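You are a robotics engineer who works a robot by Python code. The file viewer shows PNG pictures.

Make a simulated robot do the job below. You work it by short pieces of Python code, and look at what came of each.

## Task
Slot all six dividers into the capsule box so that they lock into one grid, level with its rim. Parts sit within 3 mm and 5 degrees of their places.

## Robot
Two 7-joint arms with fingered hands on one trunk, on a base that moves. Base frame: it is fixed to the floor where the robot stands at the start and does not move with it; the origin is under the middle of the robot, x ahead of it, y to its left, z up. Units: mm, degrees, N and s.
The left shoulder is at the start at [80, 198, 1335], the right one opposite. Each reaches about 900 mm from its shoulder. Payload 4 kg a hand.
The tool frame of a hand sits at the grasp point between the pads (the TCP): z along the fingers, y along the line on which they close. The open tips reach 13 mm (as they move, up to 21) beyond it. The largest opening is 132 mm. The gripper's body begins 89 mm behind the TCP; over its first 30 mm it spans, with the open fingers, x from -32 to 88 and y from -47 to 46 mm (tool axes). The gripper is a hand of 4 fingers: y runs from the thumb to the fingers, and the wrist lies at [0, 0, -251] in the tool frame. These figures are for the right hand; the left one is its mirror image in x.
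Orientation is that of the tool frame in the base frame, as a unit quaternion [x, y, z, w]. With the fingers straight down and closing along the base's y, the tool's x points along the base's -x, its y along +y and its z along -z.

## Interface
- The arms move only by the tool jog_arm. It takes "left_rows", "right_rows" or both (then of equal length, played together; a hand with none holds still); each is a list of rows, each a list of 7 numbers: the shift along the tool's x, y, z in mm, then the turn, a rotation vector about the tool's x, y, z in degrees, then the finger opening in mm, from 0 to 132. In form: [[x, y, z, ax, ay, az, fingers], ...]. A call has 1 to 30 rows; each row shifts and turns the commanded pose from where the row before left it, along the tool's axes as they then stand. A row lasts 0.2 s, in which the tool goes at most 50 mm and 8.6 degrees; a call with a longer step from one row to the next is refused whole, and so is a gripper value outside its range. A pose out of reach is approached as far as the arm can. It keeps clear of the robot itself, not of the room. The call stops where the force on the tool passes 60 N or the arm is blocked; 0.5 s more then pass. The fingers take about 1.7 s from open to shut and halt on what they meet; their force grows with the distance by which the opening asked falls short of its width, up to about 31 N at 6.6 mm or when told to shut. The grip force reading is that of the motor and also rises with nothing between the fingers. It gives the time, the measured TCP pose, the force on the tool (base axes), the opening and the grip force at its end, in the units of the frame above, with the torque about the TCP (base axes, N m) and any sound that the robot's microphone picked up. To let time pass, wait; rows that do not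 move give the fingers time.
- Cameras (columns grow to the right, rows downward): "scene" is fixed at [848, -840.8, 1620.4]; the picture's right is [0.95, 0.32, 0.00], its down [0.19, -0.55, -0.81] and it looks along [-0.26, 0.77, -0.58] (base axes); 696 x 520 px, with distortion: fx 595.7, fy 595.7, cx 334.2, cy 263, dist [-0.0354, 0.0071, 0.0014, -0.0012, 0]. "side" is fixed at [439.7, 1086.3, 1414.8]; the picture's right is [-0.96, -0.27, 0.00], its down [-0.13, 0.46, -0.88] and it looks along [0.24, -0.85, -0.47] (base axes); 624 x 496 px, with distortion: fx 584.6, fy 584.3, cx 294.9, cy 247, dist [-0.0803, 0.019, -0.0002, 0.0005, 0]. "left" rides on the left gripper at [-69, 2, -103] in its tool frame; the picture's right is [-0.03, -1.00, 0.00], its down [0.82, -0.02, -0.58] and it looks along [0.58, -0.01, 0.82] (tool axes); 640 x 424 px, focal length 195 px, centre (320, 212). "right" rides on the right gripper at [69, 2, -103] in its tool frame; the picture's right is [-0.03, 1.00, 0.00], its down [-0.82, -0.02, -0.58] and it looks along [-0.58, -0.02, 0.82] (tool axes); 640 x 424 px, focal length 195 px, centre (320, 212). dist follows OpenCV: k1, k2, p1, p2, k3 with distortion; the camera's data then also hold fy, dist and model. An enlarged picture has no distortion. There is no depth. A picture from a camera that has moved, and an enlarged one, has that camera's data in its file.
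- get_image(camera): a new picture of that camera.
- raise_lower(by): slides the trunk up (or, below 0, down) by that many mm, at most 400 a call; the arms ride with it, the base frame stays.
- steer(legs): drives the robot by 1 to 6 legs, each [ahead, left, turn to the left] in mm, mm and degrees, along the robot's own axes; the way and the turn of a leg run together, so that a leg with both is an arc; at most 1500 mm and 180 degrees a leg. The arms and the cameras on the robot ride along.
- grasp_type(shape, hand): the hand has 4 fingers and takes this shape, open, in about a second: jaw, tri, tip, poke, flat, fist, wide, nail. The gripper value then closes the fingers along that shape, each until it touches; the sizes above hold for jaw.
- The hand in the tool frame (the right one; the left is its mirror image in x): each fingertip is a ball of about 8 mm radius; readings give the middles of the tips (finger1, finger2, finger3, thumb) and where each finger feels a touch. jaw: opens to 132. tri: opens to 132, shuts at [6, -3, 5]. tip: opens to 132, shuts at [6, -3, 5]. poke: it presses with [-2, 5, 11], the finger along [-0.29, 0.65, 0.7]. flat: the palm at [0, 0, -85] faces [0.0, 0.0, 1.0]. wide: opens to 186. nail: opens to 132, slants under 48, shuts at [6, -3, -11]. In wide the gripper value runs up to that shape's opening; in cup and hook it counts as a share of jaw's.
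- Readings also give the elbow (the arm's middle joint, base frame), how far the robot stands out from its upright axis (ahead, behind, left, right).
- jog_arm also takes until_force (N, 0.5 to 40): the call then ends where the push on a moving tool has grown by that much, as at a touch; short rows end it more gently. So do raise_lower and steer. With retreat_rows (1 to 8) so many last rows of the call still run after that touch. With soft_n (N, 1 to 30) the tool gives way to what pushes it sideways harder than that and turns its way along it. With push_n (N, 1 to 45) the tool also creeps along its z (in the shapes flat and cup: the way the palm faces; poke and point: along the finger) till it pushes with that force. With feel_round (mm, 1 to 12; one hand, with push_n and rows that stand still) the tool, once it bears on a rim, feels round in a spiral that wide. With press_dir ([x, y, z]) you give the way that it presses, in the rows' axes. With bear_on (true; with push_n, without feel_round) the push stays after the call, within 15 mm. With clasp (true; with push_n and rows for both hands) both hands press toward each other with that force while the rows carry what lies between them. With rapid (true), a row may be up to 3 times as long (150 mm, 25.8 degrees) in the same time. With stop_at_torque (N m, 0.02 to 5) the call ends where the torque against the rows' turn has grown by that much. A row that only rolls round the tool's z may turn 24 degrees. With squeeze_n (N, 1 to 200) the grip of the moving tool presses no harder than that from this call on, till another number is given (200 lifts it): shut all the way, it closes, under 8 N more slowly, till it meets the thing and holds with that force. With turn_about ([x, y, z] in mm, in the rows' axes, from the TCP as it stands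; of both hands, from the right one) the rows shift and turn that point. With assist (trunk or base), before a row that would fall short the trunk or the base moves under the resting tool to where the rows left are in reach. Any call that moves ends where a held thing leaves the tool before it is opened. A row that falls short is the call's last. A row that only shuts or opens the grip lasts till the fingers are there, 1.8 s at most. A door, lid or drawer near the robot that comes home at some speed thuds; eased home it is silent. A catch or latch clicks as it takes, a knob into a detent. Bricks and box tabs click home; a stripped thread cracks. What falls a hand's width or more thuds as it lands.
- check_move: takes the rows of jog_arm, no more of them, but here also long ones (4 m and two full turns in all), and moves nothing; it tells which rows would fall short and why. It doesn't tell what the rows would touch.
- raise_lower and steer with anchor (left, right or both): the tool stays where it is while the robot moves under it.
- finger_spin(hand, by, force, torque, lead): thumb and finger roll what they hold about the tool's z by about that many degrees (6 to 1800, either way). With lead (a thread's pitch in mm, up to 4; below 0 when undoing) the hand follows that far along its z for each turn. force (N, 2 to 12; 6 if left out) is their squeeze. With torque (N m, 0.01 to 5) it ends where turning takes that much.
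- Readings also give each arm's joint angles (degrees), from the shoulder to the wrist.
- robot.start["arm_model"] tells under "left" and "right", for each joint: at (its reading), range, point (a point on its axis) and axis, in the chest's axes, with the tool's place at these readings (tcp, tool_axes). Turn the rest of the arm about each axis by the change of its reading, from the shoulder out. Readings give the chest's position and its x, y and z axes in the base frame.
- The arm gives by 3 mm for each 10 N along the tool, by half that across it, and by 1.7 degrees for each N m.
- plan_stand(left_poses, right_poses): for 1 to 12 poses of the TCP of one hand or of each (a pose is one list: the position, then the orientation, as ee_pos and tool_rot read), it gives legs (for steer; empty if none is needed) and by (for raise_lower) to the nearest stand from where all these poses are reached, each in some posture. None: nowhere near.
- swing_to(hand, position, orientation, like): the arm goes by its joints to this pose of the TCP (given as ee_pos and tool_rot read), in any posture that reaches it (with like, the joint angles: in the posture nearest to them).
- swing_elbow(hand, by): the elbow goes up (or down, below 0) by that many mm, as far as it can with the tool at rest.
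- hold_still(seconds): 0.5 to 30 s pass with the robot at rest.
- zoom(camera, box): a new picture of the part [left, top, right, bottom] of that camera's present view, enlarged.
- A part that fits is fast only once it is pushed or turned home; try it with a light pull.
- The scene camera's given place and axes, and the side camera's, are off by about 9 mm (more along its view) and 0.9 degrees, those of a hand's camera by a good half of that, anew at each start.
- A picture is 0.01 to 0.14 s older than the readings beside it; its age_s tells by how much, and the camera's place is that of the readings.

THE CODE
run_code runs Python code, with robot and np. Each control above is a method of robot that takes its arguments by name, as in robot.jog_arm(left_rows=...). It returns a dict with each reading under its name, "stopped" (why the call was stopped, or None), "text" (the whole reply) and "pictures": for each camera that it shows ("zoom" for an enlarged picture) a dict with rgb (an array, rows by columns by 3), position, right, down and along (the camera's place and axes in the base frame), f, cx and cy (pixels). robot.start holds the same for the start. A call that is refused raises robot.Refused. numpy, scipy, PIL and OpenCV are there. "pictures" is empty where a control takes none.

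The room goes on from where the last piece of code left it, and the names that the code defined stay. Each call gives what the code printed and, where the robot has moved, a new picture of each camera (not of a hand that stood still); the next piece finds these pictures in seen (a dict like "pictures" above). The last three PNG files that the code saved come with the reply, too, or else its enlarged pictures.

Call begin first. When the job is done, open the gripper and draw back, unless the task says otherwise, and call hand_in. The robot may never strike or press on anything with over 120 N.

Request:
begin()

```text
The code runs in /workdir/runs/start0.
t: 0.0
left_ee_pos: [339.7, 186.3, 986.8]
left_tool_rot: [-0.001, 1.0, 0.0, 0.0]
left_wrist_force: [1.0, 0.3, -0.1]
left_moment: [-0.01, -0.01, 0.0]
left_opening: 131.7
left_gripper_force: 0.2
left_shape: jaw
left_fingertips: [[-17.9, 73.7, 5.2], [18.1, 74.1, 5.2], [17.6, -73.8, 5.3], [-17.4, -73.6, 4.4]]
left_joint angles: [-2.2, -63.4, 95.1, 84.7, 111.6, 157.7, -156.3]
left_elbow: [48.6, 201.7, 1133.8]
right_ee_pos: [604.4, -525.3, 984.9]
right_tool_rot: [0.0, 1.0, 0.001, -0.001]
right_wrist_force: [0.3, 0.6, -0.5]
right_moment: [-0.01, 0.0, 0.01]
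right_opening: 131.7
right_gripper_force: 0.0
right_shape: jaw
right_fingertips: [[17.7, 73.7, 4.4], [-18.0, 74.1, 5.6], [-18.0, -74.0, 5.4], [18.4, -74.1, 5.1]]
right_joint angles: [32.1, 68.6, -16.4, 52.0, 132.2, 131.3, 10.1]
right_elbow: [342.6, -365.6, 1199.9]
trunk travel left (down, up): [-744.0, 96.0]
robot x, y, heading: [1.9, 2.7, -0.1]
stands out: [657.0, 275.0, 275.0, 608.0]
chest position: [2.7, -1.1, 1334.6]
chest axes: [[1.0, 0.0, -0.0021], [0.0, 1.0, 0.0011], [0.0021, -0.0011, 1.0]]
at 0 s; pictures: scene, right, left, side
```

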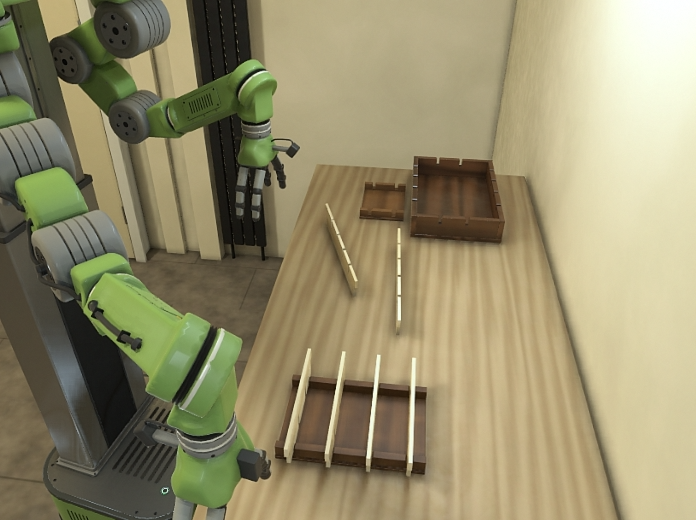

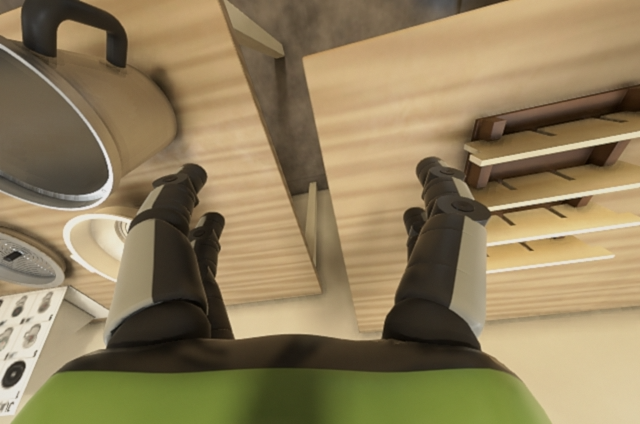

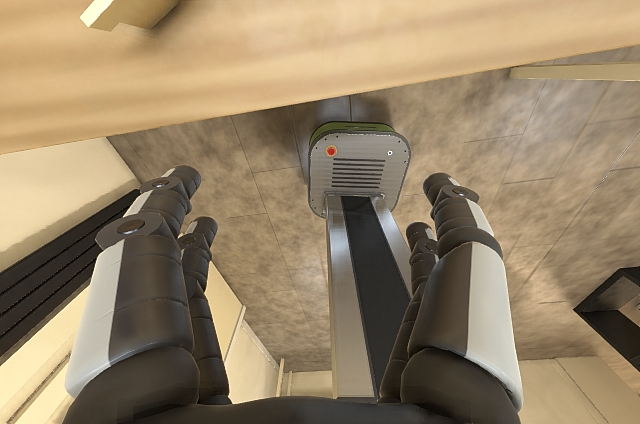

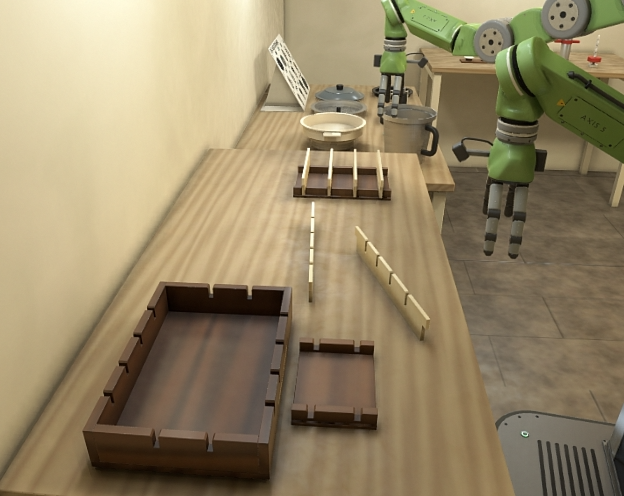

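```python
import numpy as np, cv2, pickle, os
from PIL import Image
print(os.getcwd())
print({k:(v if k!='pictures' and k!='text' else None) for k,v in robot.start.items()})
for k,v in robot.start['pictures'].items():
    print(k,{a:(b if a!='rgb' else b.shape) for a,b in v.items()})
def save(p,name):
    Image.fromarray(np.asarray(p['rgb']).astype(np.uint8)).save(name)
Z={}
Z['a']=robot.zoom(camera='side',box=[70,260,310,490])['pictures']['zoom']; save(Z['a'],'a.png')
Z['b']=robot.zoom(camera='side',box=[280,190,460,440])['pictures']['zoom']; save(Z['b'],'b.png')
Z['c']=robot.zoom(camera='scene',box=[260,330,440,490])['pictures']['zoom']; save(Z['c'],'c.png')
for k,v in Z.items():
    print(k,{a:(b if a!='rgb' else b.shape) for a,b in v.items()})
```

```text
/workdir/runs/start0
{'stopped': None, 'text': None, 't': 0.0, 'left_ee_pos': [339.7, 186.3, 986.8], 'left_tool_rot': [-0.001, 1.0, 0.0, 0.0], 'left_wrist_force': [1.0, 0.3, -0.1], 'left_moment': [-0.01, -0.01, 0.0], 'left_opening': 131.7, 'left_gripper_force': 0.2, 'left_shape': 'jaw', 'left_fingertips': [[-17.9, 73.7, 5.2], [18.1, 74.1, 5.2], [17.6, -73.8, 5.3], [-17.4, -73.6, 4.4]], 'left_joint angles': [-2.2, -63.4, 95.1, 84.7, 111.6, 157.7, -156.3], 'left_elbow': [48.6, 201.7, 1133.8], 'right_ee_pos': [604.4, -525.3, 984.9], 'right_tool_rot': [0.0, 1.0, 0.001, -0.001], 'right_wrist_force': [0.3, 0.6, -0.5], 'right_moment': [-0.01, 0.0, 0.01], 'right_opening': 131.7, 'right_gripper_force': 0.0, 'right_shape': 'jaw', 'right_fingertips': [[17.7, 73.7, 4.4], [-18.0, 74.1, 5.6], [-18.0, -74.0, 5.4], [18.4, -74.1, 5.1]], 'right_joint angles': [32.1, 68.6, -16.4, 52.0, 132.2, 131.3, 10.1], 'right_elbow': [342.6, -365.6, 1199.9], 'trunk travel left (down, up)': [-744.0, 96.0], 'robot x, y, heading': [1.9, 2.7, -0.1],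 'stands out': [657.0, 275.0, 275.0, 608.0], 'chest position': [2.7, -1.1, 1334.6], 'chest axes': [[1.0, 0.0, -0.0021], [0.0, 1.0, 0.0011], [0.0021, -0.0011, 1.0]], 'pictures': None, 'arm_model': {'left': {'at': [-2.16, -63.37, 95.07, 84.74, 111.57, 157.69, -156.27], 'range': [[-107.0, 107.0], [-66.0, 124.0], [-26.0, 95.0], [2.0, 147.0], [-164.0, 164.0], [-164.0, 164.0], [-172.0, 172.0]], 'point': [[77.0, 199.1, 100.1], [77.2, 199.0, 0.1], [-72.7, 204.6, -75.5], [46.4, 200.0, -199.2], [149.8, 196.1, -187.8], [335.2, 189.2, -95.0], [335.5, 189.0, -165.0]], 'axis': [[-0.0021, 0.0011, 1.0], [-0.0376, -0.9993, 0.001], [-0.0376, -0.9993, 0.001], [-0.0376, -0.9993, 0.001], [-0.8938, 0.0332, -0.4473], [-0.795, 0.349, 0.4962], [-0.0041, 0.0019, 1.0]], 'slides': [False, False, False, False, False, False, False], 'tcp': [336.3, 188.7, -346.3], 'tool_axes': [[-1.0, -0.0007, -0.0041], [-0.0007, 1.0, -0.0019], [0.0041, -0.0019, -1.0]]}, 'right': {'at': [32.07, 68.59, -16.4, 52.01, 132.19, 131.27, 10.08], 'range': [[-107.0, 107.0], [-66.0, 124.0], [-26.0, 95.0], [2.0, 147.0], [-164.0, 164.0], [-164.0, 164.0], [-172.0, 172.0]], 'point': [[77.0, -196.0, 100.6], [77.2, -196.1, 0.5], [209.8, -279.2, -60.4], [341.1, -361.4, -134.5], [428.9, -416.4, -145.2], [599.2, -523.1, -93.8], [599.4, -523.2, -163.8]], 'axis': [[0.0021, -0.0011, -1.0], [-0.531, -0.8474, -0.0002], [-0.531, -0.8474, -0.0002], [-0.531, -0.8474, -0.0002], [0.8209, -0.5145, 0.2477], [0.8542, 0.1512, -0.4976], [0.0033, -0.0012, -1.0]], 'slides': [False, False, False, False, False, False, False], 'tcp': [600.0, -523.4, -345.2], 'tool_axes': [[-1.0, -0.0002, -0.0033], [-0.0002, 1.0, -0.0012], [0.0033, -0.0012, -1.0]]}}}
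scene {'position': array([ 848. , -840.8, 1620.4]), 'right': array([0.9474, 0.3201, 0.    ]), 'down': array([ 0.1866, -0.5523, -0.8125]), 'along': array([-0.2601,  0.7698, -0.5829]), 'f': 595.7, 'cx': 334.2, 'cy': 263.0, 'fy': 595.7, 'dist': array([-0.0354,  0.0071,  0.0014, -0.0012,  0.    ]), 'model': 'radial', 'age_s': 0.053, 'rgb': (520, 696, 3)}
right {'position': array([ 535.3, -522.6, 1089.2]), 'right': array([2.630e-02, 9.997e-01, 9.000e-04]), 'down': array([ 0.8164, -0.022 ,  0.5771]), 'along': array([ 0.5769, -0.0144, -0.8167]), 'f': 195.3, 'cx': 320.0, 'cy': 212.0, 'age_s': 0.023, 'rgb': (424, 640, 3)}
left {'position': array([ 408.4,  188.8, 1089.7]), 'right': array([ 2.670e-02, -9.997e-01, -5.000e-04]), 'down': array([-0.8162, -0.0221,  0.5774]), 'along': array([-0.5772, -0.015 , -0.8165]), 'f': 195.3, 'cx': 320.0, 'cy': 212.0, 'age_s': 0.053, 'rgb': (424, 640, 3)}
side {'position': array([ 439.7, 1086.3, 1414.8]), 'right': array([-0.9623, -0.272 ,  0.    ]), 'down': array([-0.1292,  0.4571, -0.88  ]), 'along': array([ 0.2393, -0.8468, -0.475 ]), 'f': 584.6, 'cx': 294.9, 'cy': 247.0, 'fy': 584.3, 'dist': array([-0.0803,  0.019 , -0.0002,  0.0005,  0.    ]), 'model': 'radial', 'age_s': 0.063, 'rgb': (496, 624, 3)}
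a {'position': array([ 439.7, 1086.3, 1414.8]), 'right': array([-0.9623, -0.272 ,  0.    ]), 'down': array([-0.1292,  0.4571, -0.88  ]), 'along': array([ 0.2393, -0.8468, -0.475 ]), 'f': 1227.5, 'cx': 538.3, 'cy': -27.5, 'age_s': 0.063, 'rgb': (497, 624, 3)}
b {'position': array([ 439.7, 1086.3, 1414.8]), 'right': array([-0.9623, -0.272 ,  0.    ]), 'down': array([-0.1292,  0.4571, -0.88  ]), 'along': array([ 0.2393, -0.8468, -0.475 ]), 'f': 1145.6, 'cx': 162.5, 'cy': 112.4, 'age_s': 0.063, 'rgb': (497, 624, 3)}
c {'position': array([ 848. , -840.8, 1620.4]), 'right': array([0.9474, 0.3201, 0.    ]), 'down': array([ 0.1866, -0.5523, -0.8125]), 'along': array([-0.2601,  0.7698, -0.5829]), 'f': 1912.3, 'cx': 296.3, 'cy': -215.2, 'age_s': 0.053, 'rgb': (517, 696, 3)}
at 0 s; pictures: a.png, b.png, c.png
```

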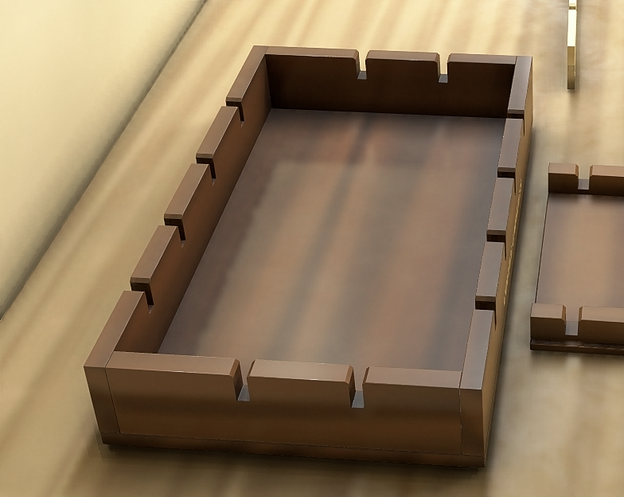

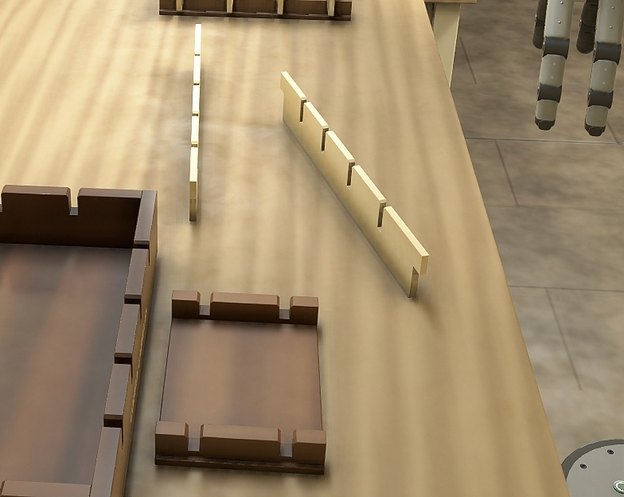

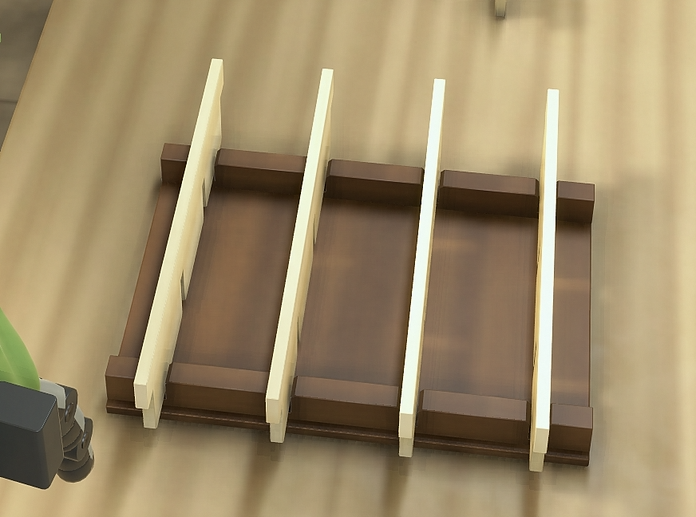

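```python
import time
Z['d']=robot.zoom(camera='scene',box=[345,145,515,255])['pictures']['zoom']; save(Z['d'],'a.png')
Z['e']=robot.zoom(camera='scene',box=[290,195,460,340])['pictures']['zoom']; save(Z['e'],'b.png')
Z['f']=robot.zoom(camera='side',box=[280,130,400,215])['pictures']['zoom']; save(Z['f'],'c.png')
for k,v in Z.items():
    print(k,{a:(b if a!='rgb' else b.shape) for a,b in v.items() if a in('f','cx','cy','rgb')})
```

```text
a {'f': 1227.5, 'cx': 538.3, 'cy': -27.5, 'rgb': (497, 624, 3)}
b {'f': 1145.6, 'cx': 162.5, 'cy': 112.4, 'rgb': (497, 624, 3)}
c {'f': 1912.3, 'cx': 296.3, 'cy': -215.2, 'rgb': (517, 696, 3)}
d {'f': 2422.6, 'cx': -44.0, 'cy': 516.2, 'rgb': (517, 696, 3)}
e {'f': 2119.8, 'cx': 202.0, 'cy': 242.6, 'rgb': (517, 696, 3)}
f {'f': 3023.8, 'cx': 77.3, 'cy': 635.6, 'rgb': (497, 624, 3)}
at 0 s; pictures: a.png, b.png, c.png
```

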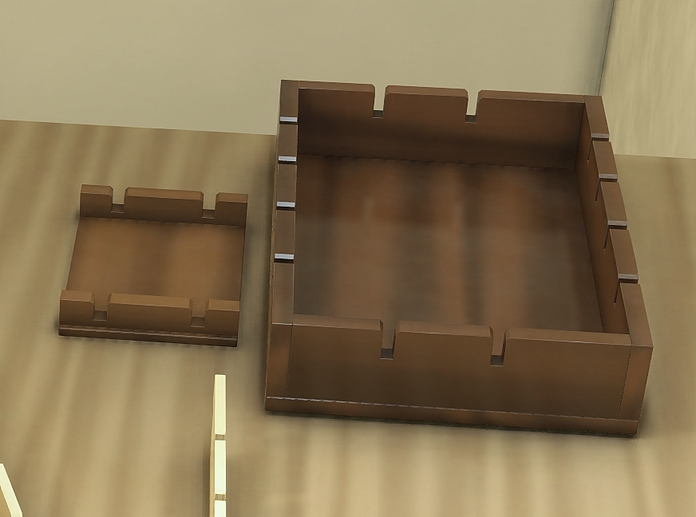

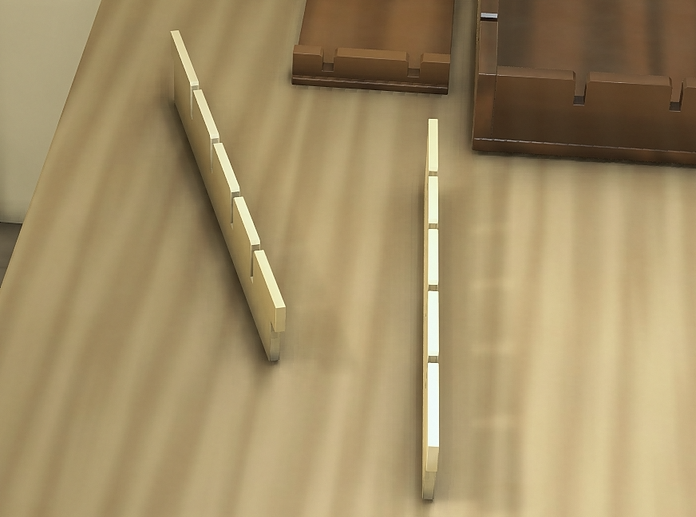

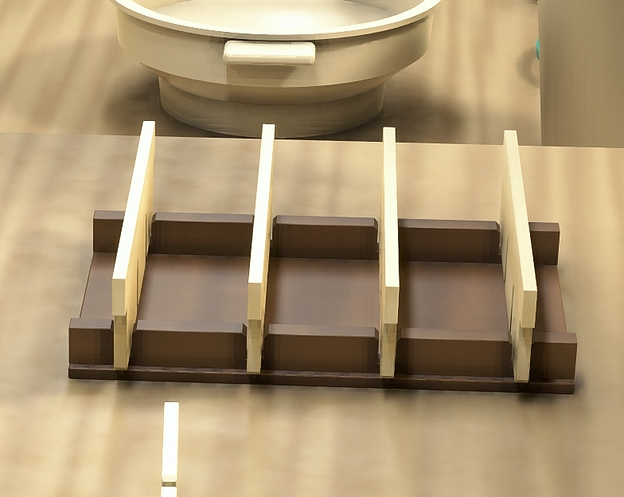

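```python
from scipy.spatial.transform import Rotation as Rot
from scipy.optimize import least_squares
np.set_printoptions(precision=1,suppress=True,linewidth=160)
def ray(p,u,v):
    x=(u-p['cx'])/p['f']; y=(v-p['cy'])/p.get('fy',p['f'])
    if 'dist' in p and p['dist'] is not None:
        K=np.array([[p['f'],0,p['cx']],[0,p.get('fy',p['f']),p['cy']],[0,0,1]])
        x,y=cv2.undistortPoints(np.array([[[u,v]]],float),K,np.array(p['dist']))[0,0]
    d=np.array(p['along'])+x*np.array(p['right'])+y*np.array(p['down'])
    return np.array(p['position'],float),d/np.linalg.norm(d)
def tri(*obs):
    A=np.zeros((3,3));b=np.zeros(3);rs=[]
    for p,u,v in obs:
        o,d=ray(p,u,v);M=np.eye(3)-np.outer(d,d);A+=M;b+=M@o;rs.append((o,M))
    X=np.linalg.solve(A,b)
    return X,[round(float(np.linalg.norm(M@(X-o))),1) for o,M in rs]
def onz(p,u,v,z):
    o,d=ray(p,u,v);return o+d*(z-o[2])/d[2]
def proj(p,X):
    X=np.atleast_2d(X)-np.array(p['position'])
    c=np.stack([X@np.array(p['right']),X@np.array(p['down']),X@np.array(p['along'])],1)
    x=c[:,0]/c[:,2];y=c[:,1]/c[:,2]
    if 'dist' in p and p['dist'] is not None:
        k1,k2,p1,p2,k3=p['dist'];r2=x*x+y*y;k=1+k1*r2+k2*r2*r2+k3*r2**3
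        x,y=x*k+2*p1*x*y+p2*(r2+2*x*x),y*k+p1*(r2+2*y*y)+2*p2*x*y
    return np.stack([x*p['f']+p['cx'],y*p.get('fy',p['f'])+p['cy']],1)
pts={'box -x-y':(('d',272,321),('a',533,56)),'box +x-y':(('d',653,347),('a',252,45)),'box -x+y':(('d',281,80),('a',483,389)),'box +x+y':(('d',601,96),('a',84,366)),
'L1 +y top':(('e',433,119),('b',193,181)),'L1 -y top':(('e',433,447),('b',198,25)),
'L2 +y top':(('e',175,31),('b',425,256)),'L2 -y top':(('e',281,307),('b',284,72)),
'S1 +y':(('c',217,59),('f',529,291)),'S1 -y':(('c',141,384),('f',510,131)),
'S2 +y':(('c',327,69),('f',392,288)),'S2 -y':(('c',273,399),('f',389,128)),
'S3 +y':(('c',439,80),('f',255,283)),'S3 -y':(('c',407,414),('f',268,125)),
'S4 +y':(('c',553,90),('f',118,279)),'S4 -y':(('c',542,429),('f',149,122)),
}
P={}
for k,o in pts.items():
    X,e=tri(*[(Z[a],u,v) for a,u,v in o]);P[k]=X;print(k,X,e)
for a,b in [('box -x-y','box +x-y'),('box -x-y','box -x+y'),('box -x+y','box +x+y'),('box +x-y','box +x+y'),('L1 +y top','L1 -y top'),('L2 +y top','L2 -y top'),('S1 +y','S1 -y'),('S4 +y','S4 -y')]:
    d=P[b]-P[a];print(a,b,np.linalg.norm(d),np.degrees(np.arctan2(d[1],d[0])))
```

```text
box -x-y [649.8 326.7 916.6] [8.4, 8.4]
box +x-y [857.2 374.8 916.3] [11.3, 11.3]
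box -x+y [586.  643.4 911.9] [9.0, 9.0]
box +x+y [792.8 691.2 914.4] [11.0, 11.0]
L1 +y top [631.3 282.9 902.8] [8.3, 8.3]
L1 -y top [705.6 -26.2 905.5] [8.0, 8.0]
L2 +y top [436.9 335.2 900.7] [5.4, 5.4]
L2 -y top [596.5  60.2 905.2] [6.3, 6.3]
S1 +y [ 580.5 -161.3  918.8] [5.8, 5.8]
S1 -y [ 620.5 -364.1  921.3] [4.9, 4.9]
S2 +y [ 638.  -148.8  918.3] [6.7, 6.7]
S2 -y [ 678.4 -352.3  921. ] [5.9, 5.9]
S3 +y [ 696.2 -137.   918.2] [7.5, 7.5]
S3 -y [ 736.4 -340.2  920.7] [6.9, 6.9]
S4 +y [ 754.4 -124.   918.1] [8.4, 8.4]
S4 -y [ 793.8 -327.9  920.3] [7.8, 7.8]
box -x-y box +x-y 212.8662215258447 13.060498235398821
box -x-y box -x+y 323.0341654564837 101.39613961906072
box -x+y box +x+y 212.29866210486998 13.013597956042757
box +x-y box +x+y 322.81648500579905 101.49852427473414
L1 +y top L1 -y top 317.92913599422684 -76.47873958379104
L2 +y top L2 -y top 317.98174300120127 -59.870494926743675
S1 +y S1 -y 206.74422451414497 -78.82751721046971
S4 +y S4 -y 207.72667911318138 -79.0424316191313
at 0 s; pictures: none, as the robot has not moved
```

```python
S0=robot.start['pictures']
print('box bottom',tri((Z['d'],265,409),(Z['b'],150,275)))
print('L1 bottom', onz(Z['e'],428,500,850),onz(Z['b'],192,221,850))
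print('L2 bottom', onz(Z['e'],273,361,850),onz(Z['b'],413,298,850))
for uv in [(317,165),(285,270),(240,420),(525,177),(608,500)]: print('scene',uv,onz(S0['scene'],*uv,850))
for uv in [(420,153),(510,494),(205,149),(0,490)]: print('side',uv,onz(S0['side'],*uv,850))
for uv in [(0,153),(320,98),(639,42)]: print('left',uv,onz(S0['left'],*uv,850))
for uv in [(303,57),(500,2),(358,332)]: print('right',uv,onz(S0['right'],*uv,850))
print(tri((S0['right'],303,57),(S0['side'],420,153)))
for uv in [(310,150),(410,150),(330,122),(390,124),(312,210)]: print('base',uv,onz(S0['left'],*uv,200))
def Rdown(yaw):
    # fingers down; yaw=0: tool x=-X, y=+Y
    return Rot.from_euler('z',yaw,degrees=True)*Rot.from_quat([0,1,0,0])
def pose(p,R): return list(map(float,p))+list(map(float,R.as_quat()))
print(robot.plan_stand(left_poses=[pose([720,510,915],Rdown(102)),pose([700,600,915],Rdown(12)),pose([668,128,900],Rdown(102)),pose([517,198,900],Rdown(120))])['text'])
print(robot.plan_stand(left_poses=[pose([720,510,915],Rdown(-78)),pose([700,600,915],Rdown(12)),pose([668,128,900],Rdown(-78)),pose([517,198,900],Rdown(-60)),pose([774,-226,915],Rdown(-78))])['text'])
```

```text
box bottom (array([648.9, 345.9, 845.5]), [10.4, 10.4])
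L1 bottom [693.8  -7.9 850. ] [644.3 266.6 850. ]
L2 bottom [580.8  78.5 850. ] [447.  325.2 850. ]
scene (317, 165) [302.  620.3 850. ]
scene (285, 270) [410.9 117.4 850. ]
scene (240, 420) [ 499.3 -286.9  850. ]
scene (525, 177) [877.9 739.1 850. ]
scene (608, 500) [1065.1 -250.8  850. ]
side (420, 153) [ 530.  -576.3  850. ]
side (510, 494) [321.4 590.8 850. ]
side (205, 149) [1147.8 -437.7  850. ]
side (0, 490) [893.6 750.2 850. ]
left (0, 153) [317.8 583.3 850. ]
left (320, 98) [387.5 188.4 850. ]
left (639, 42) [ 440.5 -107.   850. ]
right (303, 57) [ 521.5 -538.4  850. ]
right (500, 2) [ 489.2 -367.6  850. ]
right (358, 332) [1096.4 -436.3  850. ]
(array([ 525.1, -537.2,  863.5]), [2.8, 2.8])
base (310, 150) [124.1 227.2 200. ]
base (410, 150) [ 136.4 -228.2  200. ]
base (330, 122) [244.3 142.8 200. ]
base (390, 124) [ 243.3 -111.4  200. ]
base (312, 210) [-208.2  217.1  200. ]
legs: [[225.0, 150.0, 0.0]]
by: 0.0
legs: [[450.0, -75.0, 0.0]]
by: 0.0
at 0 s; pictures: scene, side
```

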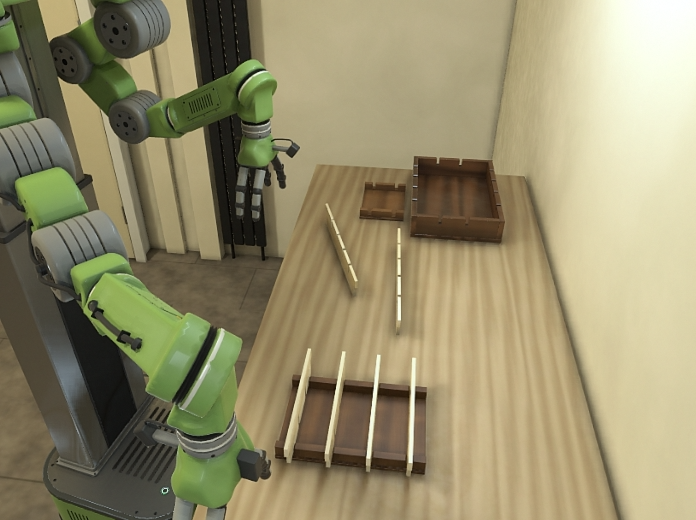

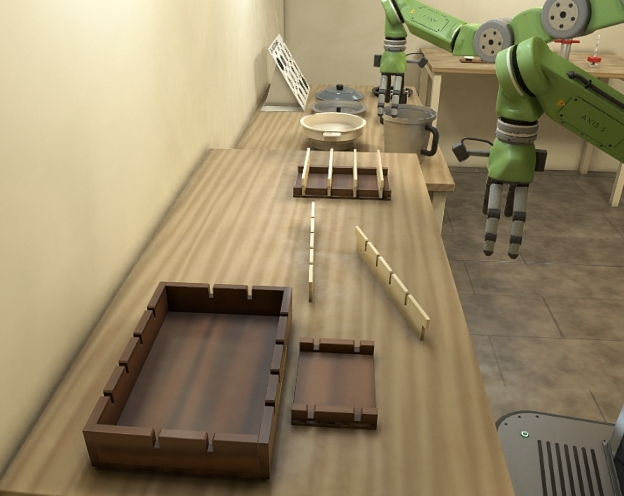

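```python
LAST={'r':robot.start}
def upd(r):
    if 'left_ee_pos' in r: LAST['r']=r
    return r
def cur(h):
    r=LAST['r'];return np.array(r[h+'_ee_pos'],float),Rot.from_quat(r[h+'_tool_rot'])
OPEN={'left':132.,'right':132.}
def rows_between(p0,R0,p1,R1,op,step=40.,astep=7.,nmin=1):
    dp=np.array(p1,float)-p0;rv=(R0.inv()*R1).as_rotvec()
    n=int(max(nmin,np.ceil(np.linalg.norm(dp)/step),np.ceil(np.degrees(np.linalg.norm(rv))/astep)))
    rows=[];R=R0
    for i in range(n):
        rows.append([*map(float,R.inv().apply(dp/n)),*map(float,np.degrees(rv/n)),float(op)])
        R=R*Rot.from_rotvec(rv/n)
    return rows
def brief(r,h='left'):
    R=Rot.from_quat(r[h+'_tool_rot']);e=(R*Rdown(0).inv()).as_euler('zyx',degrees=True)
    print(f"t={r['t']} stop={r['stopped']} {h} p={r[h+'_ee_pos']} yaw/ty/tx={np.round(e,2).tolist()} F={r[h+'_wrist_force']} M={r[h+'_moment']} op={r[h+'_opening']} gf={r[h+'_gripper_force']} J={r[h+'_joint angles']}")
def goto(h,p,R=None,op=None,step=40.,astep=7.,check=True,quiet=False,**kw):
    p0,R0=cur(h)
    if R is None:R=R0
    if op is not None:OPEN[h]=op
    rows=rows_between(p0,R0,p,R,OPEN[h],step,astep)
    for i in range(0,len(rows),30):
        r=upd(getattr(robot,'jog_arm')(**{h+'_rows':rows[i:i+30]},**kw))
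        if r['stopped']:break
    if not quiet or r['stopped']:brief(r,h)
    return r
def chk(h,p,R):
    p0,R0=cur(h)
    rows=rows_between(p0,R0,p,R,OPEN[h],60,10)
    return robot.check_move(**{h+'_rows':rows[:30]})['text']
print(chk('right',[330,-330,1100],Rdown(0)))
print(chk('left',[400,200,1080],Rdown(0)))
```

```text
right hand would fall short: row 4, 5, 6 (row 4: joint 3, 6 at its end (1 is at the shoulder); short by 37.0 mm and 0.0 degrees; no clear posture reaches the last pose from here; it does with the base -141.0 mm ahead and 141.0 to the left; with assist the robot looks for a place from which the rows are in reach)
right fingertips at the last pose, as now bent (base frame): [[310.0, -255.0, 1096.0], [346.0, -255.0, 1096.0], [346.0, -403.0, 1096.0], [310.0, -403.0, 1096.0]]
left hand would fall short: row 1, 2 (row 1: joint 3, 6 at its end (1 is at the shoulder); short by 46.0 mm and 0.0 degrees; no clear posture reaches the last pose from here; it does with the base -141.0 mm ahead and 141.0 to the left; it does with the tool turned by [21.0, -21.0, 0.0] degrees about the base axes; with assist the robot looks for a place from which the rows are in reach)
left fingertips at the last pose, as now bent (base frame): [[418.0, 275.0, 1075.0], [382.0, 275.0, 1075.0], [382.0, 127.0, 1076.0], [418.0, 127.0, 1076.0]]
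at 0 s; pictures: scene, side
```

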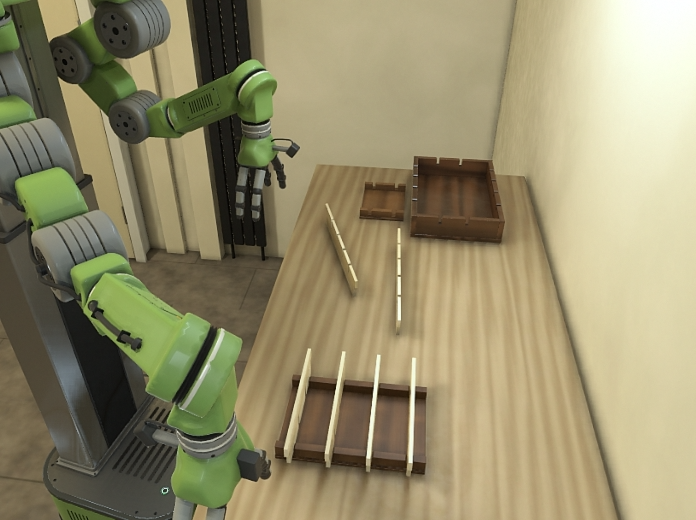

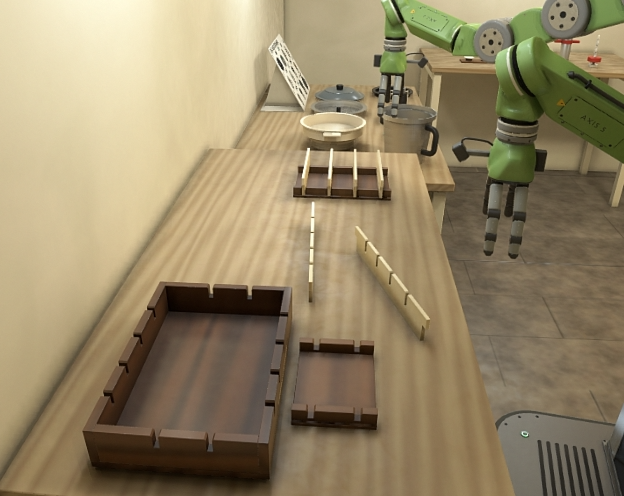

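```python
AM=robot.start['arm_model']
def fk(h,q,frames=False):
    m=AM[h];R=np.eye(3);t=np.zeros(3);ax=[];pt=[]
    for i in range(7):
        a=np.array(m['axis'][i]);a/=np.linalg.norm(a);p=np.array(m['point'][i])
        ax.append(R@a);pt.append(R@p+t)
        Ri=Rot.from_rotvec(a*np.radians(q[i]-m['at'][i])).as_matrix()
        t=t+R@(p-Ri@p);R=R@Ri
    T=R@np.array(m['tcp'])+t;Rt=R@np.array(m['tool_axes']).T
    return (T,Rt,ax,pt) if frames else (T,Rt)
def ik(h,p,R,q0,margin=3):
    rg=np.array(AM[h]['range']);lo=rg[:,0]+margin;hi=rg[:,1]-margin
    Rm=R.as_matrix()
    def f(q):
        T,Rt=fk(h,q)
        return np.r_[T-p,Rot.from_matrix(Rt@Rm.T).as_rotvec()*300,(q-q0)*0.002]
    s=least_squares(f,np.clip(q0,lo+.1,hi-.1),bounds=(lo,hi),max_nfev=60)
    return s.x,np.linalg.norm(s.fun[:6])
qL=np.array(AM['left']['at'])
print('rows: z rel chest; cols: radial dist from shoulder')
for z in [-250,-300,-350,-400,-450,-500,-550]:
    s=''
    for d in [250,300,400,500,550,600,630,660]:
        q,e=ik('left',np.array([77+d,199,z]),Rdown(0),qL)
        s+=f' {d}:{e:4.0f}(j6 {q[5]:4.0f},j7 {q[6]:4.0f})'
    print(z,s)
for yaw in [-120,-90,-45,0,30,90,180]:
    q,e=ik('left',np.array([77+500,199,-450]),Rdown(yaw),qL);print(yaw,q,round(e,1))
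```

```text
rows: z rel chest; cols: radial dist from shoulder
-250  250:  73(j6  161,j7 -162) 300:  72(j6  161,j7 -162) 400:  50(j6  161,j7 -162) 500:   0(j6  161,j7 -162) 550:   0(j6  161,j7 -162) 600:   0(j6  148,j7 -151) 630:   0(j6  136,j7 -141) 660:  10(j6  118,j7 -130)
-300  250:  37(j6  161,j7 -162) 300:  37(j6  161,j7 -162) 400:  14(j6  161,j7 -162) 500:   0(j6  160,j7 -160) 550:   0(j6  152,j7 -154) 600:   0(j6  139,j7 -143) 630:   0(j6  127,j7 -135) 660:  11(j6  111,j7 -126)
-350  250:   0(j6  161,j7 -162) 300:   1(j6  161,j7 -162) 400:   0(j6  157,j7 -158) 500:   0(j6  150,j7 -152) 550:   0(j6  141,j7 -145) 600:   0(j6  129,j7 -136) 630:   0(j6  117,j7 -129) 660:  16(j6  104,j7 -123)
-400  250:   0(j6  147,j7 -149) 300:   0(j6  147,j7 -149) 400:   0(j6  145,j7 -148) 500:   0(j6  137,j7 -142) 550:   0(j6  129,j7 -137) 600:   0(j6  118,j7 -130) 630:   0(j6  101,j7 -121) 660:  23(j6   97,j7 -120)
-450  250:   0(j6  133,j7 -139) 300:   0(j6  136,j7 -141) 400:   0(j6  134,j7 -140) 500:   0(j6  126,j7 -134) 550:   0(j6  118,j7 -130) 600:   0(j6  107,j7 -124) 630:  11(j6   93,j7 -118) 660:  33(j6   90,j7 -117)
-500  250:   0(j6  121,j7 -131) 300:   0(j6  123,j7 -133) 400:   0(j6  124,j7 -133) 500:   0(j6  116,j7 -129) 550:   0(j6  107,j7 -124) 600:   2(j6   88,j7 -116) 630:  24(j6   86,j7 -115) 660:  46(j6   83,j7 -114)
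-550  250:   0(j6  109,j7 -125) 300:   0(j6  112,j7 -127) 400:   0(j6  113,j7 -127) 500:   0(j6  104,j7 -122) 550:   0(j6   96,j7 -119) 600:  19(j6   80,j7 -113) 630:  40(j6   78,j7 -112) 660:  62(j6   76,j7 -111)
-120 [ -20.8  -26.1   92.     5.   131.7   61.7 -169. ] 232.5
-90 [ -13.5  -16.2   92.     5.   141.6   81.1 -169. ] 149.1
-45 [   0.     8.4   73.9    5.7  146.   106.8 -169. ] 0.0
0 [   0.    10.5   48.4   41.9  135.6  125.8 -134.4] 0.0
30 [   0.    12.    43.4   47.   133.9  128.5 -106.1] 0.0
90 [  0.   13.7  38.5  51.6 132.3 130.9 -47.6] 0.0
180 [  0.   16.3  31.5  57.8 130.2 134.1  40.2] 0.0
at 0 s; pictures: none, as the robot has not moved
```

```python
r=upd(robot.raise_lower(by=70));brief(r,'left');brief(r,'right')
print(chk('right',[150,-490,1040],Rdown(-40)))
r=goto('right',[400,-500,1045],Rdown(-15))
r=goto('right',[150,-490,1040],Rdown(-40))
print(r['text'])
```

```text
t=1.4 stop=None left p=[339.4, 185.8, 1056.8] yaw/ty/tx=[0.23, 0.11, 0.11] F=[1.0, -0.8, -0.6] M=[-0.03, -0.01, 0.0] op=131.7 gf=0.0 J=[-2.3, -63.1, 94.6, 84.8, 111.5, 157.6, -156.1]
t=1.4 stop=None right p=[604.4, -525.6, 1055.3] yaw/ty/tx=[-0.0, 0.11, 0.11] F=[0.0, -0.5, 0.3] M=[0.0, 0.02, -0.03] op=131.7 gf=0.0 J=[32.1, 66.7, -12.7, 50.0, 132.4, 131.0, 10.2]
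every row is in reach
right fingertips at the last pose, as now bent (base frame): [[182.0, -421.0, 1035.0], [210.0, -444.0, 1036.0], [115.0, -557.0, 1036.0], [87.0, -534.0, 1036.0]]
t=3.3 stop=None right p=[396.8, -497.9, 1044.5] yaw/ty/tx=[-14.82, -0.1, -0.13] F=[-0.6, -0.9, 0.2] M=[0.03, 0.0, 0.0] op=131.7 gf=0.1 J=[43.4, -4.8, 63.5, 59.2, 107.3, 162.2, -11.3]
t=5.1 stop=None right p=[151.3, -489.1, 1043.9] yaw/ty/tx=[-40.35, -0.51, 0.06] F=[0.0, -1.0, 1.0] M=[-0.02, 0.0, -0.04] op=131.7 gf=0.1 J=[76.5, -45.4, 82.2, 79.2, 113.3, 156.2, -13.0]
t: 5.1
left_ee_pos: [339.4, 186.7, 1057.3]
left_tool_rot: [-0.001, 1.0, 0.0, 0.0]
left_wrist_force: [0.5, -0.6, 0.2]
left_moment: [0.03, -0.01, 0.0]
left_opening: 131.7
left_gripper_force: 0.0
left_shape: jaw
left_fingertips: [[-17.9, 73.7, 5.2], [18.1, 74.1, 5.2], [17.6, -73.8, 5.3], [-17.4, -73.6, 4.4]]
left_joint angles: [-2.3, -57.9, 86.6, 87.7, 111.2, 158.0, -156.5]
left_elbow: [47.5, 197.3, 1205.1]
right_ee_pos: [151.3, -489.1, 1043.9]
right_tool_rot: [0.345, 0.939, 0.002, 0.004]
right_wrist_force: [0.0, -1.0, 1.0]
right_moment: [-0.02, 0.0, -0.04]
right_opening: 131.7
right_gripper_force: 0.1
right_shape: jaw
right_fingertips: [[17.7, 73.7, 4.4], [-18.0, 74.1, 5.6], [-18.0, -74.0, 5.4], [18.4, -74.1, 5.1]]
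right_joint angles: [76.5, -45.4, 82.2, 79.2, 113.3, 156.2, -13.0]
right_elbow: [80.8, -207.3, 1192.5]
right joints allow a turn about the tool's z of: [190.0, -160.0]
trunk travel left (down, up): [-814.0, 26.0]
robot x, y, heading: [1.9, 2.7, -0.1]
stands out: [434.0, 275.0, 275.0, 569.0]
chest position: [-0.6, 0.5, 1424.0]
chest axes: [[1.0, 0.0001, -0.0001], [-0.0001, 1.0, 0.0001], [0.0001, -0.0001, 1.0]]
at 5 s; pictures: scene, right, left, side
```

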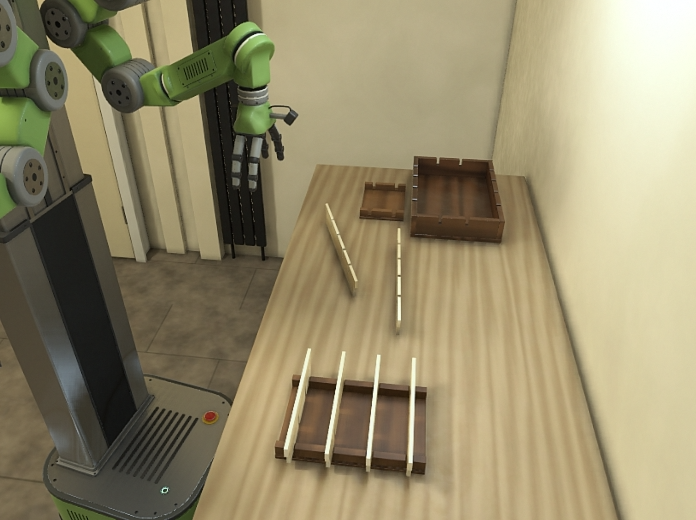

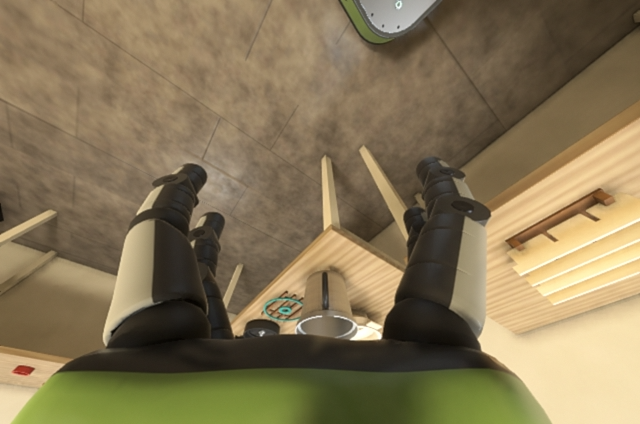

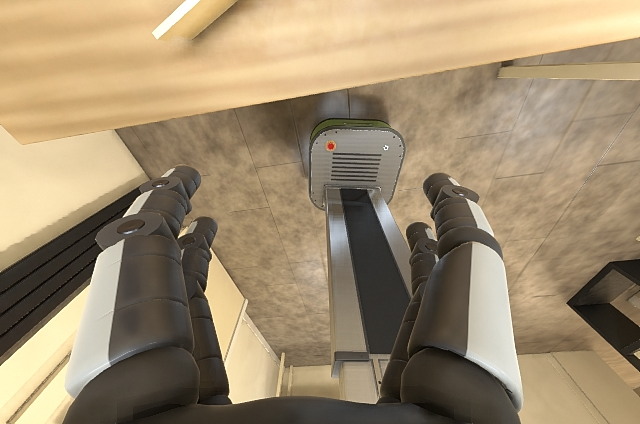

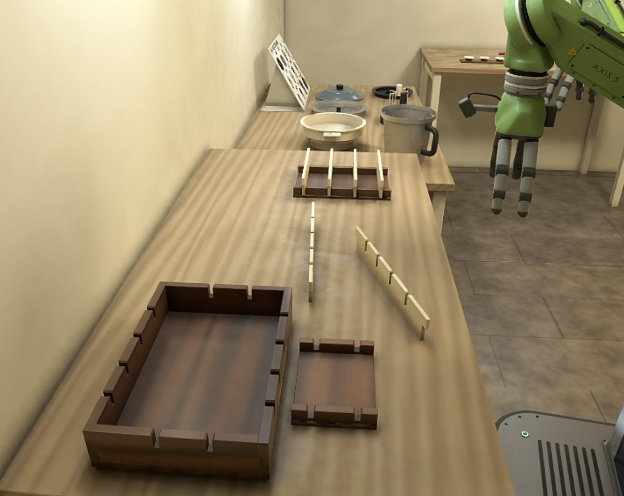

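```python
r=upd(robot.steer(legs=[[0,0,11],[240,80,0]]));print(r['text'])
```

```text
t: 8.4
left_ee_pos: [517.2, 374.1, 1055.9]
left_tool_rot: [-0.097, 0.995, -0.001, -0.001]
left_wrist_force: [0.1, 0.7, -0.3]
left_moment: [0.04, 0.0, 0.0]
left_opening: 131.7
left_gripper_force: 0.0
left_shape: jaw
left_fingertips: [[-17.9, 73.7, 5.2], [18.1, 74.1, 5.2], [17.6, -73.8, 5.3], [-17.4, -73.6, 4.4]]
left_joint angles: [-2.3, -57.9, 86.6, 87.7, 111.2, 158.0, -156.5]
left_elbow: [231.5, 329.8, 1204.7]
right_ee_pos: [463.9, -326.4, 1040.8]
right_tool_rot: [0.253, 0.968, 0.0, -0.001]
right_wrist_force: [-0.1, -0.6, -0.2]
right_moment: [-0.04, 0.08, 0.0]
right_opening: 131.7
right_gripper_force: 0.0
right_shape: jaw
right_fingertips: [[17.7, 73.7, 4.4], [-18.0, 74.1, 5.6], [-18.0, -74.0, 5.4], [18.4, -74.1, 5.1]]
right_joint angles: [76.2, -45.3, 82.2, 78.9, 112.9, 156.2, -13.0]
right_elbow: [339.2, -67.1, 1194.1]
trunk travel left (down, up): [-834.0, 6.0]
robot x, y, heading: [219.2, 124.0, 11.3]
stands out: [436.0, 275.0, 275.0, 569.0]
chest position: [220.5, 125.4, 1424.1]
chest axes: [[0.9813, 0.1925, -0.0016], [-0.1925, 0.9813, 0.0], [0.0016, 0.0004, 1.0]]
at 8 s; pictures: scene, right, left, side
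```

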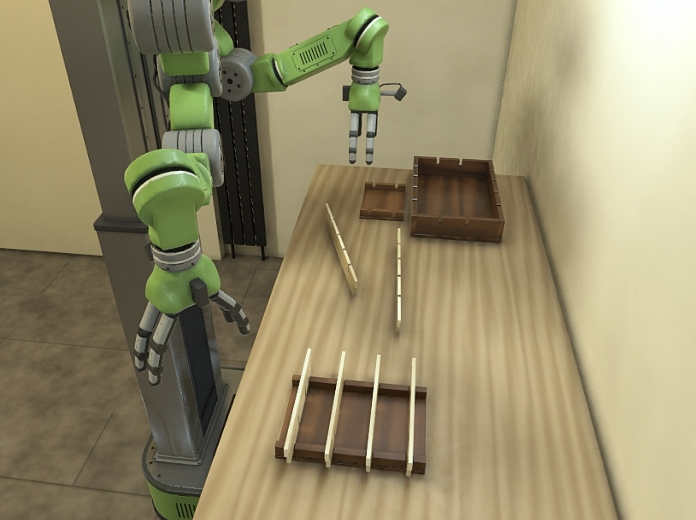

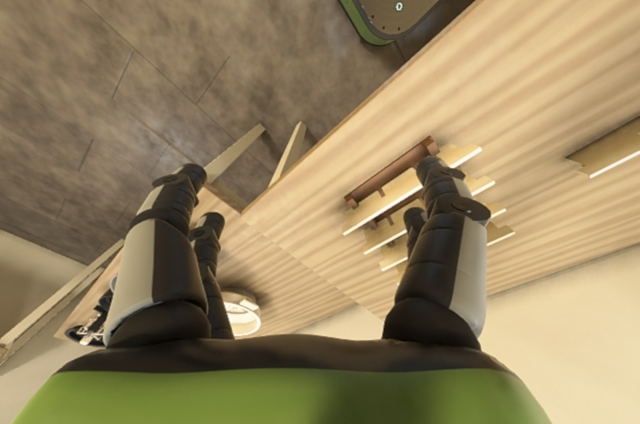

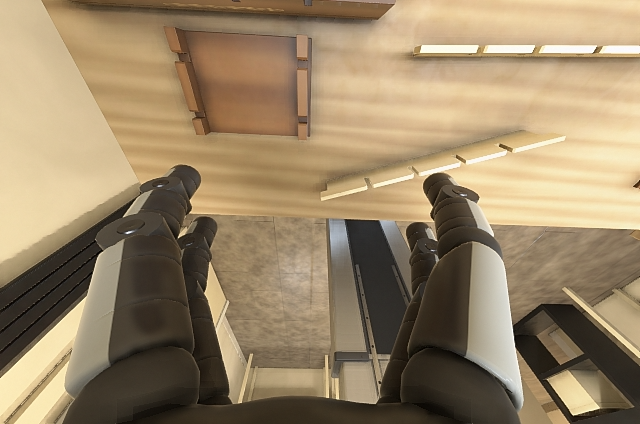

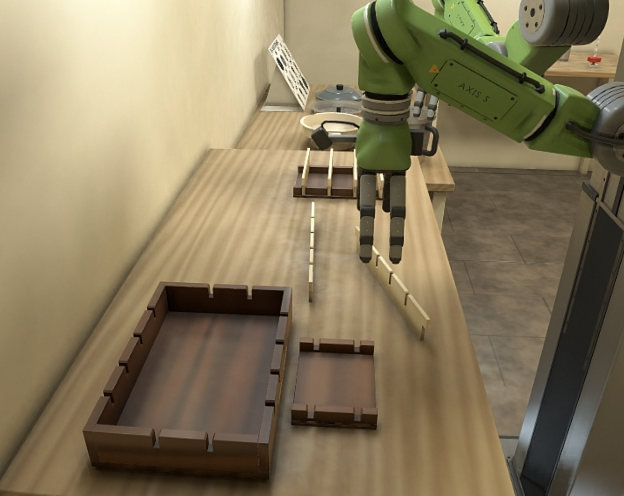

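```python
def hires(cam,k=3,box=None):
    base=robot.get_image(camera=cam);upd(base);b=base['pictures'][cam]
    H,W=b['rgb'].shape[:2]
    if box is None:box=[0,0,W,H]
    x0,y0,x1,y1=box
    f=b['f']*k;cx=(b['cx']-x0)*k;cy=(b['cy']-y0)*k
    w=int((x1-x0)*k);hh=int((y1-y0)*k)
    can=np.zeros((hh,w,3),np.float32);wt=np.zeros((hh,w),np.float32)
    tw,th=W/k,H/k
    nx=int(np.ceil((x1-x0-4)/(tw-4)-1e-6));ny=int(np.ceil((y1-y0-4)/(th-4)-1e-6))
    for i in range(nx):
        for j in range(ny):
            a=x0+(x1-x0-tw)*(i/(nx-1) if nx>1 else .5);c=y0+(y1-y0-th)*(j/(ny-1) if ny>1 else .5)
            a=min(max(a,0),W-tw);c=min(max(c,0),H-th)
            z=robot.zoom(camera=cam,box=[int(a),int(c),int(min(W,a+tw+1)),int(min(H,c+th+1))])['pictures']['zoom']
            s=f/z['f'];M=np.array([[s,0,cx-s*z['cx']],[0,s,cy-s*z['cy']]])
            zh,zw=z['rgb'].shape[:2]
            m=np.minimum.outer(np.minimum(np.arange(zh)+1,zh-np.arange(zh)),np.minimum(np.arange(zw)+1,zw-np.arange(zw))).astype(np.float32).clip(0,10)
            im=cv2.warpAffine(z['rgb'].astype(np.float32),M,(w,hh),flags=cv2.INTER_LINEAR,borderMode=cv2.BORDER_REPLICATE);mm=cv2.warpAffine(m,M,(w,hh))
            can+=im*mm[...,None];wt+=mm
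    out={a:np.array(b[a],float) for a in('position','right','down','along')}
    out.update(rgb=(can/np.maximum(wt,1e-6)[...,None]).clip(0,255).astype(np.uint8),f=f,cx=cx,cy=cy,cam=cam)
    if cam in('left','right'):
        out['tcp'],out['R']=cur(cam);out['q']=LAST['r'].get(cam+'_joint angles')
    return out
print(chk('left',[715,500,1040],Rdown(102)))
r=goto('left',[715,500,1040],Rdown(102))
t=time.time();V={};V[0]=hires('left',3);print(time.time()-t);save(V[0],'a.png')
print(robot.get_image(camera='left')['text'])
```

```text
every row is in reach
left fingertips at the last pose, as now bent (base frame): [[637.0, 501.0, 1037.0], [645.0, 466.0, 1037.0], [789.0, 497.0, 1037.0], [782.0, 532.0, 1037.0]]
t=11.5 stop=None left p=[714.7, 500.8, 1039.5] yaw/ty/tx=[101.93, 0.25, 0.06] F=[0.8, 0.1, 0.0] M=[0.04, 0.0, -0.02] op=131.7 gf=0.1 J=[9.0, 13.7, 38.9, 63.9, 110.4, 158.8, -77.8]
7.957016229629517
taken
at 11 s; pictures: scene, left, side, a.png
```

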